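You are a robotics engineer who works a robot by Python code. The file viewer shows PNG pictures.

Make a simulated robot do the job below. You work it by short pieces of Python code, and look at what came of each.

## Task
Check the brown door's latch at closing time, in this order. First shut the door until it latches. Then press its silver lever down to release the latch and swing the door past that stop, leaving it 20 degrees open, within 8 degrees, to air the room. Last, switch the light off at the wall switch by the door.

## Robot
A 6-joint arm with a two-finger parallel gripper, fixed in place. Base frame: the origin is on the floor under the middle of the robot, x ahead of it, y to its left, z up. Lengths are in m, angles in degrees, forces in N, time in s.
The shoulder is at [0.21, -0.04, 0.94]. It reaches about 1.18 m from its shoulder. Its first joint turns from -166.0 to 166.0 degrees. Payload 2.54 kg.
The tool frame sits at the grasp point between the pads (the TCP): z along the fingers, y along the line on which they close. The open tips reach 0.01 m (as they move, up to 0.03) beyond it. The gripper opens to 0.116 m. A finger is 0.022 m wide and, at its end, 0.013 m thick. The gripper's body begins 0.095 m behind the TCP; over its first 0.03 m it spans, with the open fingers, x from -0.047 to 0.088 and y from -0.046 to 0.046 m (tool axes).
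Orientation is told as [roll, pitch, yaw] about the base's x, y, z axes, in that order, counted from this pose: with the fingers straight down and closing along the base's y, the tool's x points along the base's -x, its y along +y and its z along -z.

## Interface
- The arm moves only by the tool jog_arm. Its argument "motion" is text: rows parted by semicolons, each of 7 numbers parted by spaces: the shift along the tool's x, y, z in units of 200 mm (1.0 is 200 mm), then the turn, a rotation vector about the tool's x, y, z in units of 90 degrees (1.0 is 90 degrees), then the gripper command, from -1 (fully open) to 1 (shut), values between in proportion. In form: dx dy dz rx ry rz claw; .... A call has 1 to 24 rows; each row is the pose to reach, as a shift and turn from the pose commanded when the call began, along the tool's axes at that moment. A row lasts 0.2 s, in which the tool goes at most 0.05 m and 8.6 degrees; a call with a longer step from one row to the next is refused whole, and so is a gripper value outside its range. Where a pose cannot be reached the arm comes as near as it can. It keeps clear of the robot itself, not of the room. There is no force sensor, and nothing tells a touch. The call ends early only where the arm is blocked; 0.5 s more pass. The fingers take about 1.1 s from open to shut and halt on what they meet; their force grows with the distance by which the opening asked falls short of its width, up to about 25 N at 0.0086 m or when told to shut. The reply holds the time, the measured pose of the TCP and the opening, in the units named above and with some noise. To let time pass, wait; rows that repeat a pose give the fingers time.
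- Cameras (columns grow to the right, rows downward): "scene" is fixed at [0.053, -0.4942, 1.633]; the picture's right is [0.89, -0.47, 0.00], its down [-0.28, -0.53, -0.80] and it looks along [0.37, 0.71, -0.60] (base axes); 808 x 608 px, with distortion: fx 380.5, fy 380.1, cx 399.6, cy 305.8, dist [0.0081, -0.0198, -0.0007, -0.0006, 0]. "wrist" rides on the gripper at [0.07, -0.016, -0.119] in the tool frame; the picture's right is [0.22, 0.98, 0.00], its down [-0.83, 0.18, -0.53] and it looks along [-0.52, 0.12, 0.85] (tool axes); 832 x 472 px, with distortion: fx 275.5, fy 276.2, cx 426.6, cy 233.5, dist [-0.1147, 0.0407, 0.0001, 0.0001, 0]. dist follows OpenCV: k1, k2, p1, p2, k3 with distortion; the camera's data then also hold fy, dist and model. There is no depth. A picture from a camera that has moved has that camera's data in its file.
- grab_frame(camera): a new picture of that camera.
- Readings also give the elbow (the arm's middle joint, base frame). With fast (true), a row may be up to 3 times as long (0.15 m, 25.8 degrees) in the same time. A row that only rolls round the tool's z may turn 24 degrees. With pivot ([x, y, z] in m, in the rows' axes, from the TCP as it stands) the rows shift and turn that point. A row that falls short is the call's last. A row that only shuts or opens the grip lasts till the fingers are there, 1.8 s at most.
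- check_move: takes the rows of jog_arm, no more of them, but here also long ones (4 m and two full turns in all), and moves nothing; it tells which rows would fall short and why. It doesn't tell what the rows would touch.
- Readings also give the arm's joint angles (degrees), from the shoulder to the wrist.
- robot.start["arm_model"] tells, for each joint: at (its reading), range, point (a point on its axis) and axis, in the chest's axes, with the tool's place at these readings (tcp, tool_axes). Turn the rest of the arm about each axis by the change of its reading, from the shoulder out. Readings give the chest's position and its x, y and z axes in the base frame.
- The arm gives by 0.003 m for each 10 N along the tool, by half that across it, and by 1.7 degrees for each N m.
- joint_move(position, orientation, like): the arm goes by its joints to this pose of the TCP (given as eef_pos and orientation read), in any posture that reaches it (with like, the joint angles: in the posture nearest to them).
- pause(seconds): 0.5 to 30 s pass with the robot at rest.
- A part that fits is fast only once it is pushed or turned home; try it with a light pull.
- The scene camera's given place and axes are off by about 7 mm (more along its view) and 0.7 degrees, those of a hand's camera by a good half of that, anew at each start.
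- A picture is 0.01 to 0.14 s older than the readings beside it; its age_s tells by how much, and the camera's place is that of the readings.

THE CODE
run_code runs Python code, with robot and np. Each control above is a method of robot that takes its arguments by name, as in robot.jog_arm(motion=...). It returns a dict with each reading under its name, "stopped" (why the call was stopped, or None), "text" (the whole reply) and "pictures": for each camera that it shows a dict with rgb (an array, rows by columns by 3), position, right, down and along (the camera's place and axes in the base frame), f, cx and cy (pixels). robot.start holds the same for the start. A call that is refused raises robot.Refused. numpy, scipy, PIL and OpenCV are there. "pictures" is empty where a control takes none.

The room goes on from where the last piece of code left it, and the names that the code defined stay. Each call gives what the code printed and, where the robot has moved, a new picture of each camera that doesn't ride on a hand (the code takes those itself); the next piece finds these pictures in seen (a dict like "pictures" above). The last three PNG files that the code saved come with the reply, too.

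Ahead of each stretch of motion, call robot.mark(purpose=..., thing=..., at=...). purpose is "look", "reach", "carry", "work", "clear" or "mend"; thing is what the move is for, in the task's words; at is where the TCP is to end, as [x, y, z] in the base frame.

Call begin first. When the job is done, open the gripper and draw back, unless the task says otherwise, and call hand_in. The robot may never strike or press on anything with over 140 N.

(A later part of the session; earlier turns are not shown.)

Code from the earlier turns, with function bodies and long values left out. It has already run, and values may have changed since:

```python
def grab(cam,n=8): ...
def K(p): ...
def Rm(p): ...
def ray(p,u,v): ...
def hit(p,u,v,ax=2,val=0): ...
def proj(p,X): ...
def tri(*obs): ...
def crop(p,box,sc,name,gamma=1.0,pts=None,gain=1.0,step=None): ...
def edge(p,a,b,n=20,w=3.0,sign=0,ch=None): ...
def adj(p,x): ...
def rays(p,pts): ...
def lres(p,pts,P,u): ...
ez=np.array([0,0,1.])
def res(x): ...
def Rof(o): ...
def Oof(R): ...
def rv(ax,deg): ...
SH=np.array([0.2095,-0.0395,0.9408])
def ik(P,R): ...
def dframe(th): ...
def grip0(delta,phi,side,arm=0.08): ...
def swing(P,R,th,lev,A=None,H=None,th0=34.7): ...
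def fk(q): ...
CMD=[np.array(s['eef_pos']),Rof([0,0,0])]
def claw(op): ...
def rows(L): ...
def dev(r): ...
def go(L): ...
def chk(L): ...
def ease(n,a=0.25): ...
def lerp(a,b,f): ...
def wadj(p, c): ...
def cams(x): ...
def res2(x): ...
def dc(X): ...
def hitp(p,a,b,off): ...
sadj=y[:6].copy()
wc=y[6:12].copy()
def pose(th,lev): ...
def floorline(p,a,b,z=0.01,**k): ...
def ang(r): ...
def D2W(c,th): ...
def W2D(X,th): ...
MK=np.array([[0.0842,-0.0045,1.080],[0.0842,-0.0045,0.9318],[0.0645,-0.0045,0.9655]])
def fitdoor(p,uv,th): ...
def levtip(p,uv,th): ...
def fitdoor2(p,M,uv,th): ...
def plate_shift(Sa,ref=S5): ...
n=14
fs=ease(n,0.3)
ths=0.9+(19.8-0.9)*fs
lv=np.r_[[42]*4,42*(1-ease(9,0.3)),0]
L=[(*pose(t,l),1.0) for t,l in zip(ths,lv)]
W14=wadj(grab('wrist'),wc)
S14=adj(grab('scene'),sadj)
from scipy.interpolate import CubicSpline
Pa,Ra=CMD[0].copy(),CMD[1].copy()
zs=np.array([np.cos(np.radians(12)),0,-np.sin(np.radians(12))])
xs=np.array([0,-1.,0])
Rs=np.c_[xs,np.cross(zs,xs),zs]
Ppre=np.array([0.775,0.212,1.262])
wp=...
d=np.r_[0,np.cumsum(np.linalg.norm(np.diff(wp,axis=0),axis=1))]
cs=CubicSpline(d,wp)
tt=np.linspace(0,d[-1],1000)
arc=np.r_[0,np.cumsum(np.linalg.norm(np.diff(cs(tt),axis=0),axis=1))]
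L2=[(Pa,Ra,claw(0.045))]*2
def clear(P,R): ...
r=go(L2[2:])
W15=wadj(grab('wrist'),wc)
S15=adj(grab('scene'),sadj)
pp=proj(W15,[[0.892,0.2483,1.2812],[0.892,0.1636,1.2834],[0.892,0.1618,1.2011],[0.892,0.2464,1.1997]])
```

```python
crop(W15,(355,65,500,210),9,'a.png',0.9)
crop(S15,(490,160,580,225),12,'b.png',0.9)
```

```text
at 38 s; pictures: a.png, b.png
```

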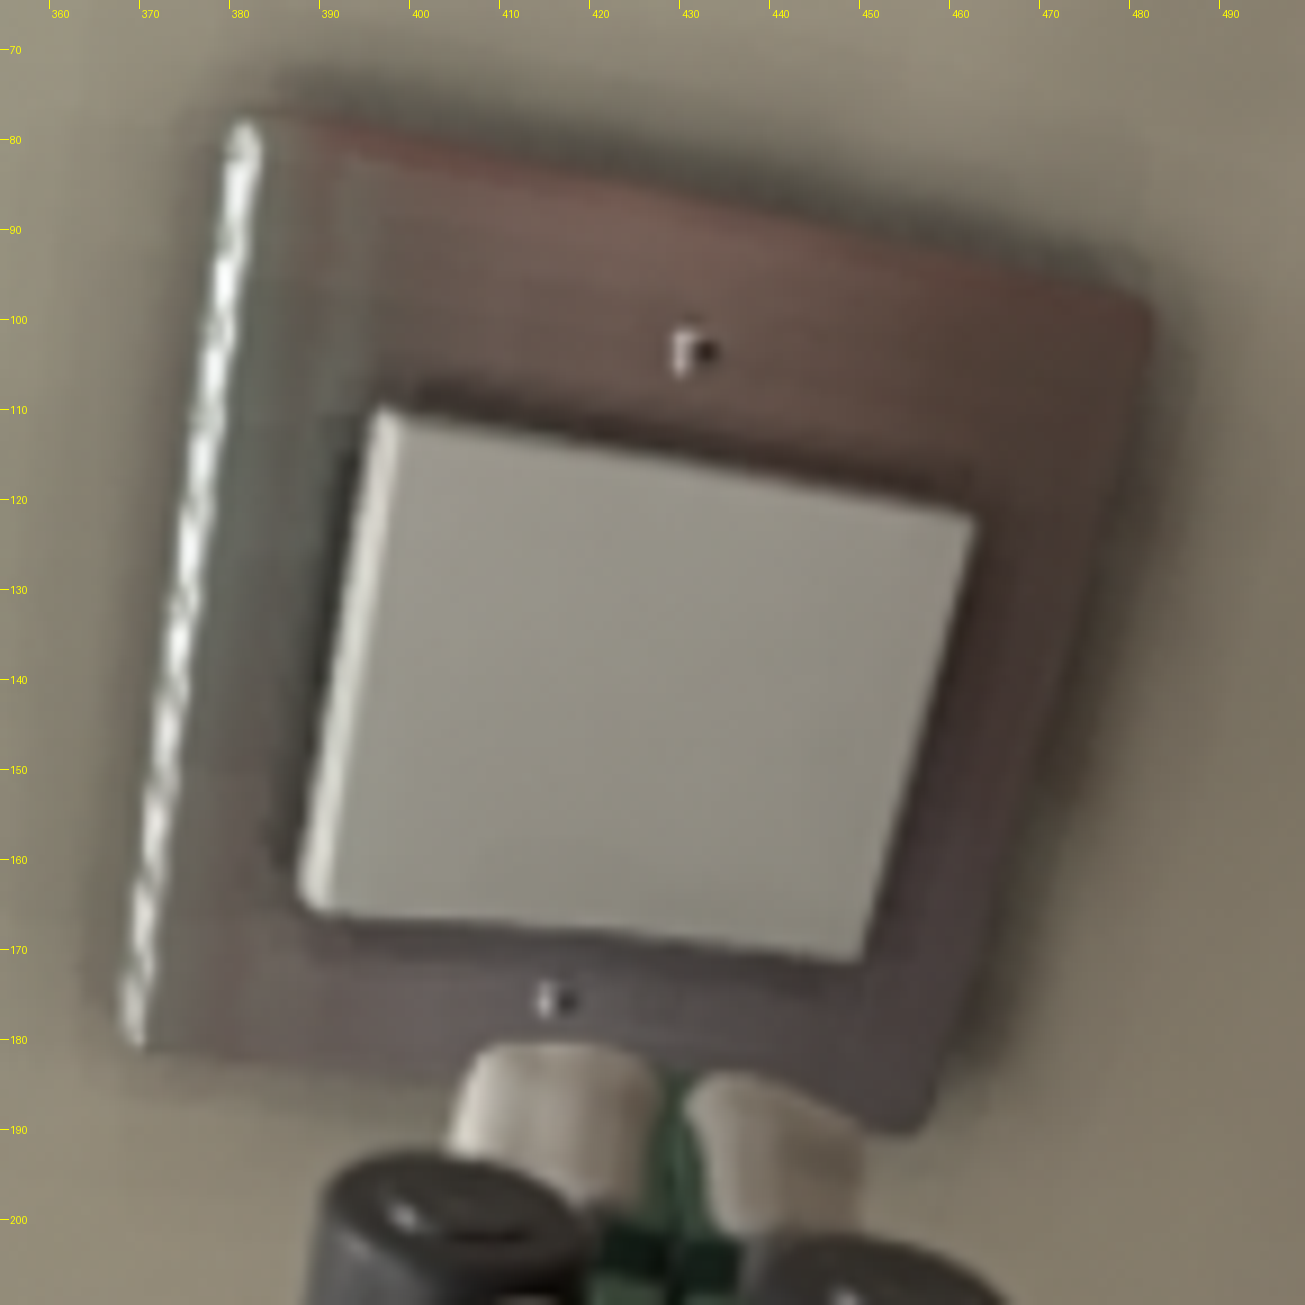

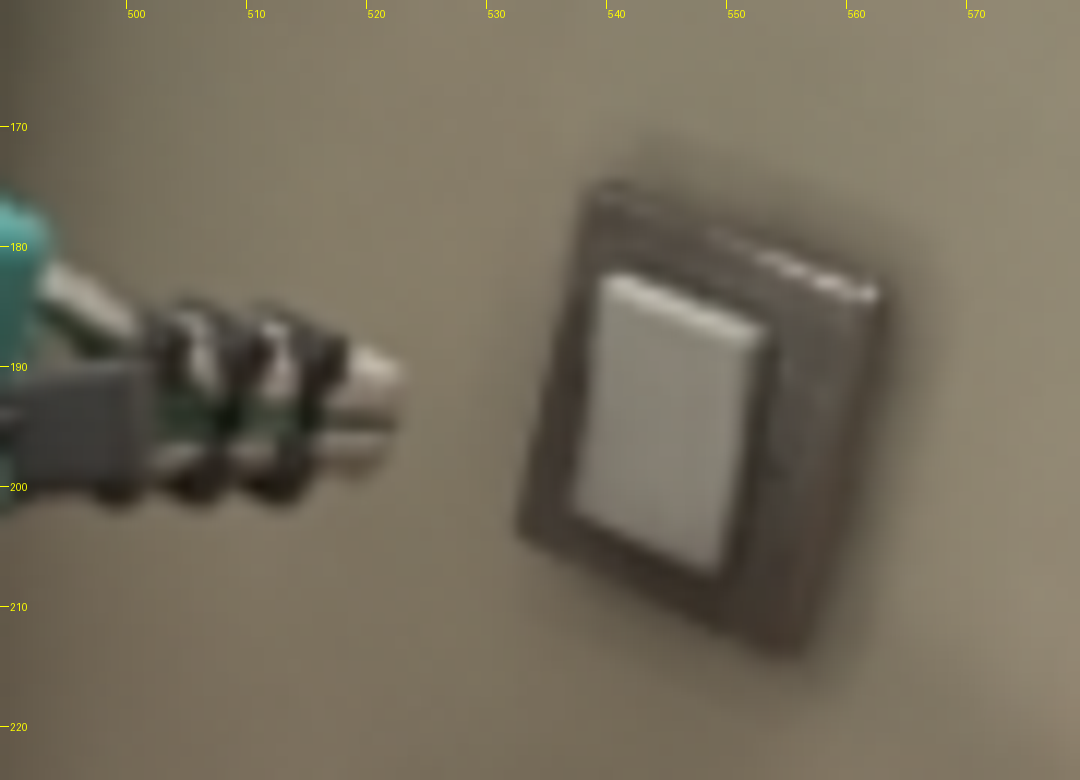

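```python
Rt=Rof(r['orientation']);Pt=np.array(r['eef_pos'])
def tool_on(p,q,xt):
    o_,d_=ray(p,*q);oo=Rt.T@(o_-Pt);dd=Rt.T@d_;return oo+dd*(xt-oo[0])/dd[0]
for q in[(410,180.5),(424,181),(436,184),(449,189.5)]: X=tool_on(W15,q,0.011);print('tip',X,Pt+Rt@X,proj(S15,Pt+Rt@X))
cor={'r_tn':((398.5,110.7),(552,188.5)),'r_tf':((390.5,166),(539.7,183.8)),'r_bn':((462.7,121.7),(549.3,207.3)),'r_bf':((450,171.3),(537,202)),
     'p_tn':((382,79),(562,184)),'p_tf':((369.5,180.5),(538.5,176)),'p_bf':((456,190),(532.7,204)),'p_bn':((482,99),(555,214))}
for k,(a,b) in cor.items(): print(k,*tri((W15,*a),(S15,*b)))
for xx in (0.88,0.885,0.89,0.895):
    print(xx,[hit(W15,*cor[k][0],0,xx)[1:] for k in cor],hit(W15,431.7,103.5,0,xx)[1:],hit(W15,416.3,175.7,0,xx)[1:])
ov=proj(S15,[Pt+Rt@np.array([a,b,0.027]) for a in(-.011,.011) for b in(-.012,0,.012)])
crop(S15,(490,160,580,225),12,'b.png',0.9,ov)
print('wall foot',hit(W15,820,319),hit(W15,810,323))
crop(W15,(740,290,832,350),10,'a.png',0.6)
```

```text
tip [ 0.011  -0.0125  0.0296] [0.8054 0.2019 1.27  ] [[525.5764 190.3775]]
tip [ 0.011  -0.0044  0.0332] [0.8072 0.2019 1.2614] [[525.4466 193.4914]]
tip [0.011  0.0028 0.0324] [0.8049 0.2019 1.2545] [[524.2825 196.1761]]
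tip [0.011  0.0103 0.0282] [0.7991 0.2019 1.2481] [[522.1686 198.9556]]
r_tn [0.8727 0.176  1.2719] [0.0008766307472644201, 0.000876630747264336]
r_tf [0.8706 0.2179 1.2718] [0.0007372478531652122, 0.0007372478531650507]
r_bn [0.8811 0.1767 1.2181] [0.0008359161896143274, 0.0008359161896147751]
r_bf [0.8761 0.218  1.2196] [0.0007580785462436122, 0.0007580785462438086]
p_tn [0.8853 0.1584 1.2863] [0.00015685598206677904, 0.0001568559820666304]
p_tf [0.8798 0.236  1.2861] [0.0007541856665781675, 0.0007541856665781041]
p_bf [0.883  0.2375 1.2059] [0.001146476230635333, 0.0011464762306356068]
p_bn [0.8863 0.1572 1.205 ] [0.0008159806882353, 0.0008159806882350309]
0.88 [array([0.1775, 1.2717]), array([0.2217, 1.271 ]), array([0.1766, 1.2194]), array([0.2194, 1.2189]), array([0.1581, 1.2869]), array([0.2366, 1.2867]), array([0.2363, 1.2084]), array([0.1568, 1.2086])] [0.1679 1.2476] [0.2274 1.2478]
0.885 [array([0.1783, 1.2709]), array([0.2235, 1.2703]), array([0.1774, 1.2175]), array([0.2212, 1.2169]), array([0.1585, 1.2865]), array([0.2387, 1.2863]), array([0.2384, 1.2062]), array([0.1572, 1.2064])] [0.1685 1.2463] [0.2293 1.2465]
0.89 [array([0.1791, 1.2702]), array([0.2253, 1.2695]), array([0.1782, 1.2155]), array([0.2229, 1.215 ]), array([0.1588, 1.2861]), array([0.2408, 1.2859]), array([0.2406, 1.204 ]), array([0.1575, 1.2042])] [0.1691 1.245 ] [0.2313 1.2452]
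0.895 [array([0.1799, 1.2695]), array([0.2271, 1.2688]), array([0.179 , 1.2136]), array([0.2247, 1.213 ]), array([0.1591, 1.2857]), array([0.243 , 1.2855]), array([0.2427, 1.2018]), array([0.1578, 1.2021])] [0.1696 1.2438] [0.2332 1.244 ]
wall foot [0.897  0.5006 0.    ] [0.898  0.5218 0.    ]
at 38 s; pictures: b.png, a.png
```

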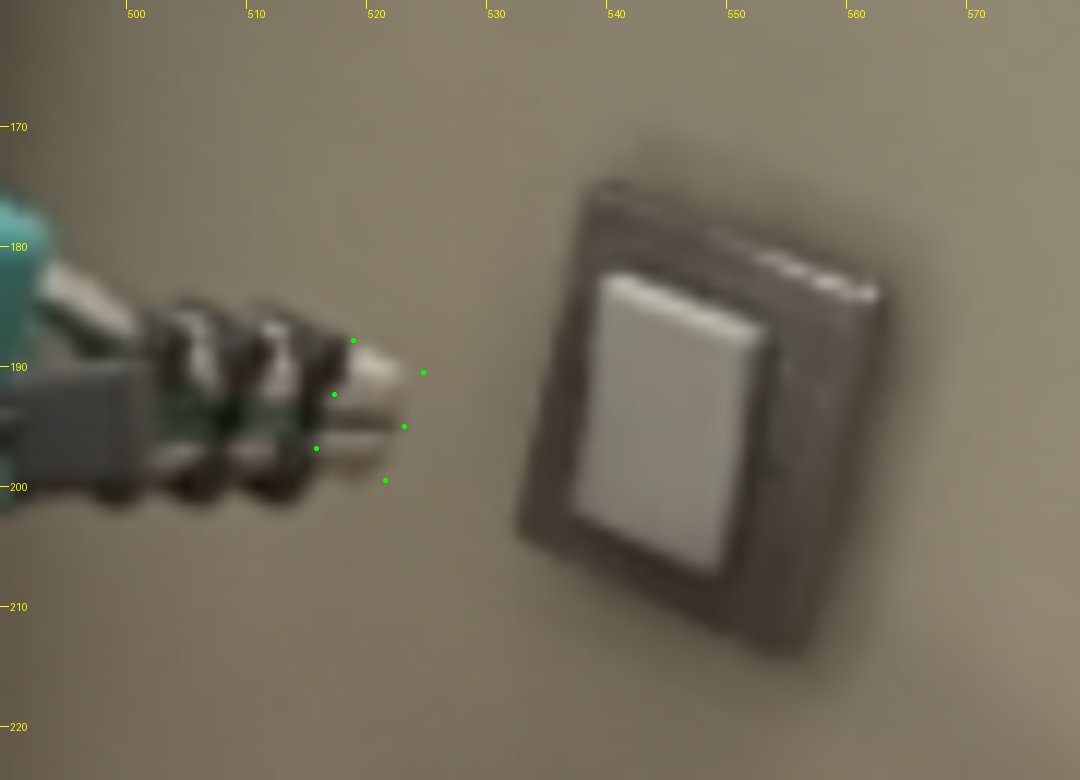

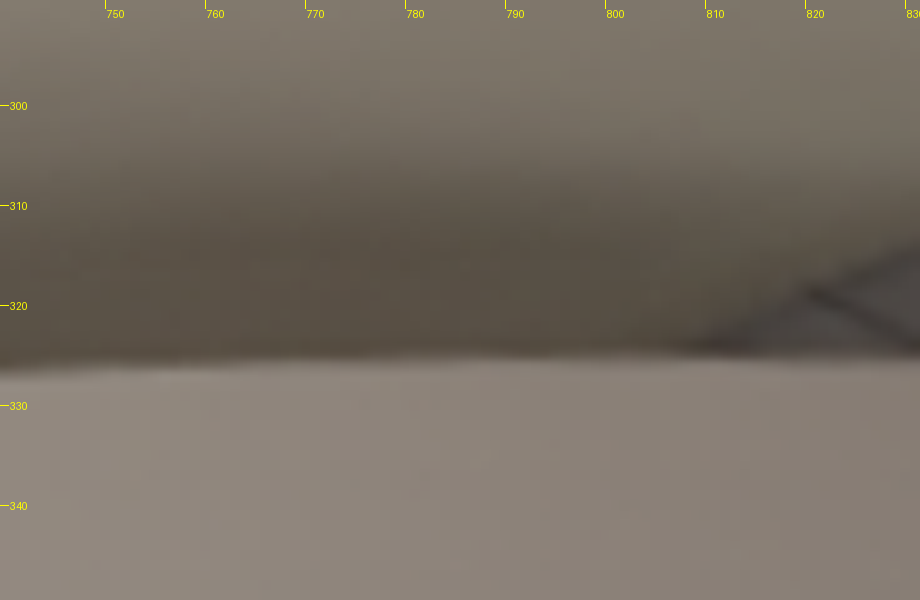

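```python
a=(CMD[0].copy(),CMD[1].copy());Pq=np.array([0.858,0.1985,1.2615])
L=[]
for x_,g in [(0.785,0.2),(0.805,0.6),(0.825,0.92),(0.840,1),(0.849,1),(0.855,1),(0.858,1)]:
    P=a[0]+(Pq-a[0])*g;P[0]=x_;L.append((P,Rs,1.0))
robot.mark(purpose='work',thing='wall light switch: press it off',at=[float(v) for v in Pq])
r=go(L)
W16=wadj(grab('wrist'),wc);S16=adj(grab('scene'),sadj)
print(S15['rgb'].mean(),S16['rgb'].mean())
crop(W16,(250,50,600,350),4,'a.png',0.8)
crop(S16,(490,160,580,225),12,'b.png',0.8)
```

```text
time_s: 39.4
eef_pos: [0.8569, 0.1994, 1.2637]
orientation: [-77.7, -0.1, 89.9]
opening: 0.0002
joint angles: [-30.5, -2.2, 0.0, 100.0, -66.9, 32.7, -19.7]
elbow: [0.1974, -0.049, 1.3876]
joints allow a turn about the tool's z of: [190.0, -150.0]
chest position: [0.2103, -0.0007, 0.9393]
chest axes: [[1.0, -0.0001, -0.0005], [0.0001, 1.0, -0.0002], [0.0005, 0.0002, 1.0]]
stopped None dev mm,deg [-1.1  0.9  2.2] [ 0.1003  0.2999 -0.0997]
91.17578676298962 0.4015593787997221
at 39 s; pictures: scene, a.png, b.png
```

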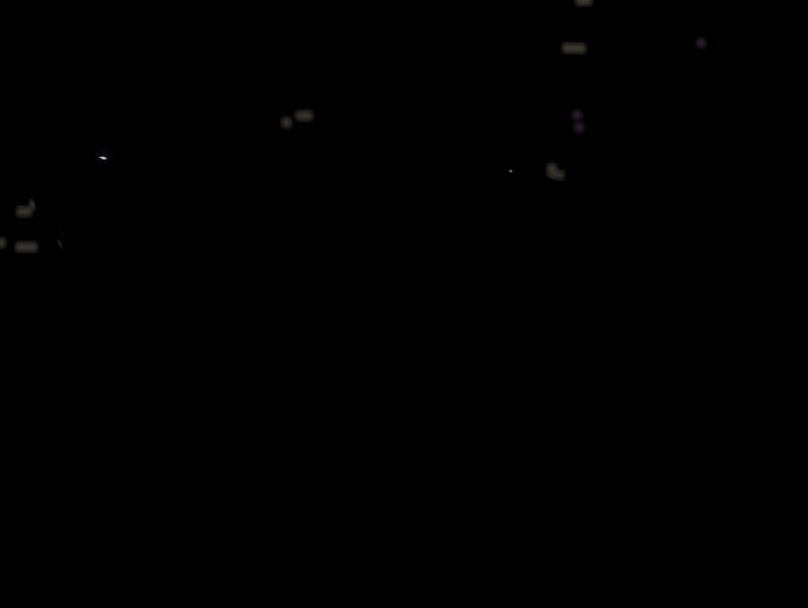

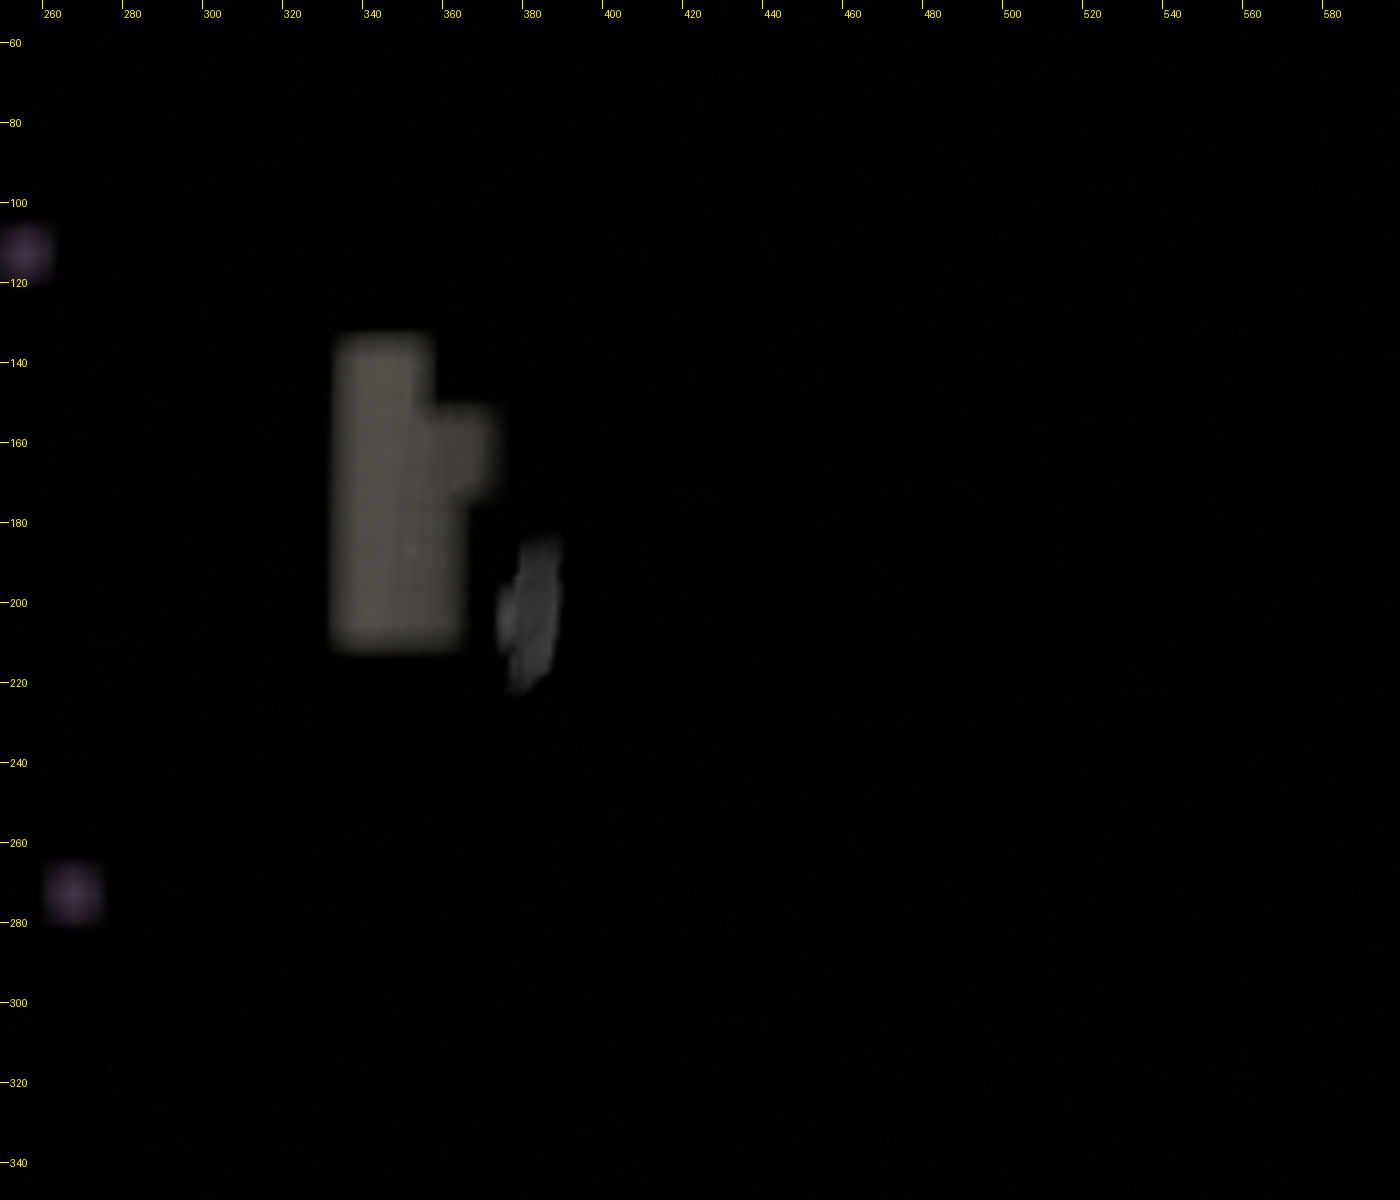

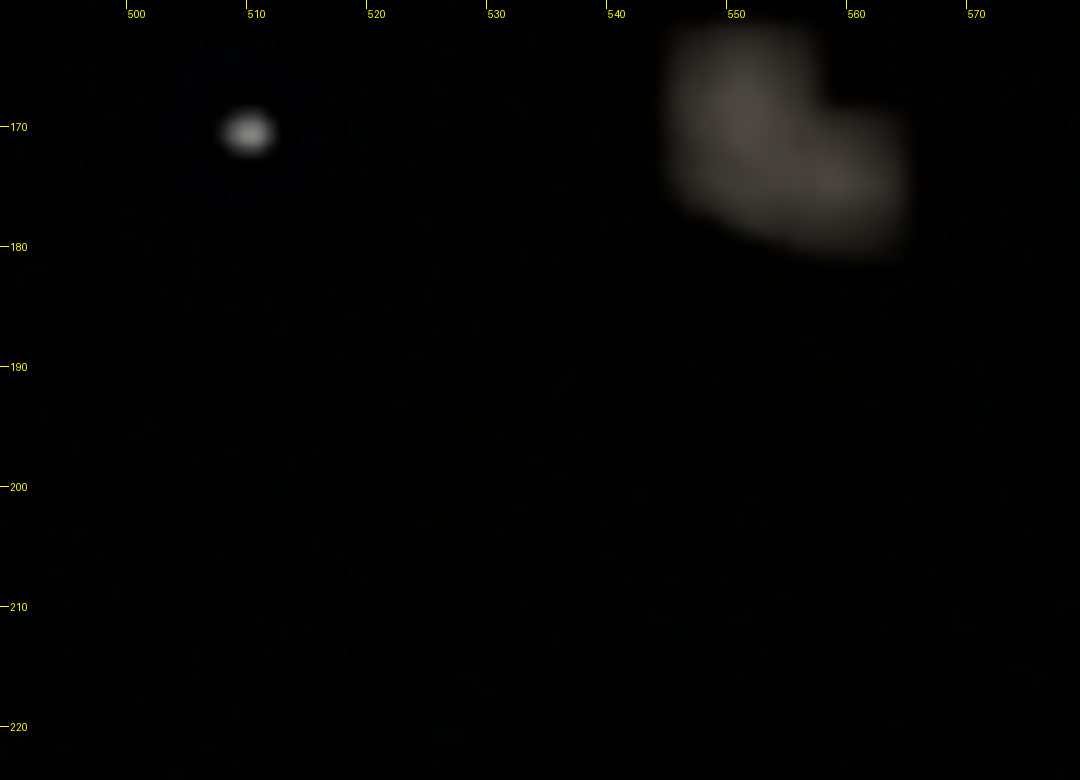

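```python
a=(CMD[0].copy(),CMD[1].copy());Pe=np.array([0.735,0.205,1.2615])
L=[(a[0]+(Pe-a[0])*f,Rs,claw(0.116*np.clip((f-0.15)/0.6,0,1))) for f in ease(8,0.35)]
robot.mark(purpose='clear',thing='wall light switch',at=[float(v) for v in Pe])
r=go(L)
S17=adj(grab('scene',16),sadj);print('brightness',S17['rgb'].mean())
# door edge in the last lit picture against the one taken while it was held
for Sx in (S14,S15):
    v=edge(Sx,(364,5),(373,190),n=12,w=5);D=rays(Sx,v);print(np.degrees(np.arctan2(D[:,1],D[:,0])).round(2))
X=D2W([0,0.0385,0],19.8)-S15['position'];print('model',np.degrees(np.arctan2(X[1],X[0])))
```

```text
time_s: 41.3
eef_pos: [0.735, 0.2057, 1.2631]
orientation: [-78.0, 0.3, 90.1]
opening: 0.1158
joint angles: [-40.9, -15.0, 0.0, 98.1, -72.1, 42.5, -13.6]
elbow: [0.1222, -0.114, 1.3725]
joints allow a turn about the tool's z of: [180.0, -160.0]
chest position: [0.2103, -0.0008, 0.9393]
chest axes: [[1.0, 0.0, -0.0006], [0.0, 1.0, -0.0001], [0.0006, 0.0001, 1.0]]
stopped None dev mm,deg [0.  0.7 1.6] [-0.3    -0.0003  0.1   ]
brightness 0.40052683825125934
[65.64 65.66 65.65 65.68 65.66 65.65 65.64 65.64 65.64 65.65 65.66 65.68]
[65.61 65.61 65.61 65.6  65.58 65.59 65.58 65.61 65.6  65.6  65.6  65.6 ]
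model 65.61634630752971
at 41 s; pictures: scene
```

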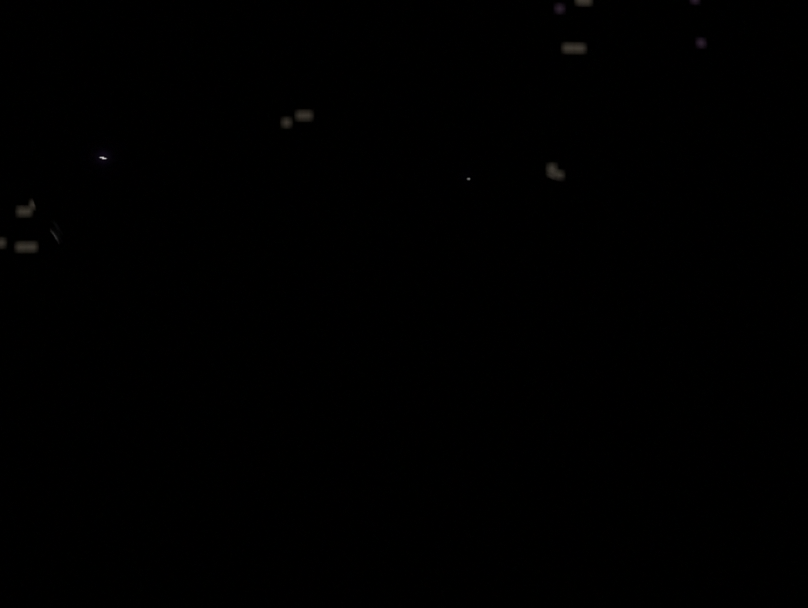

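Request:
hand_in()

```text
Handed in.
```

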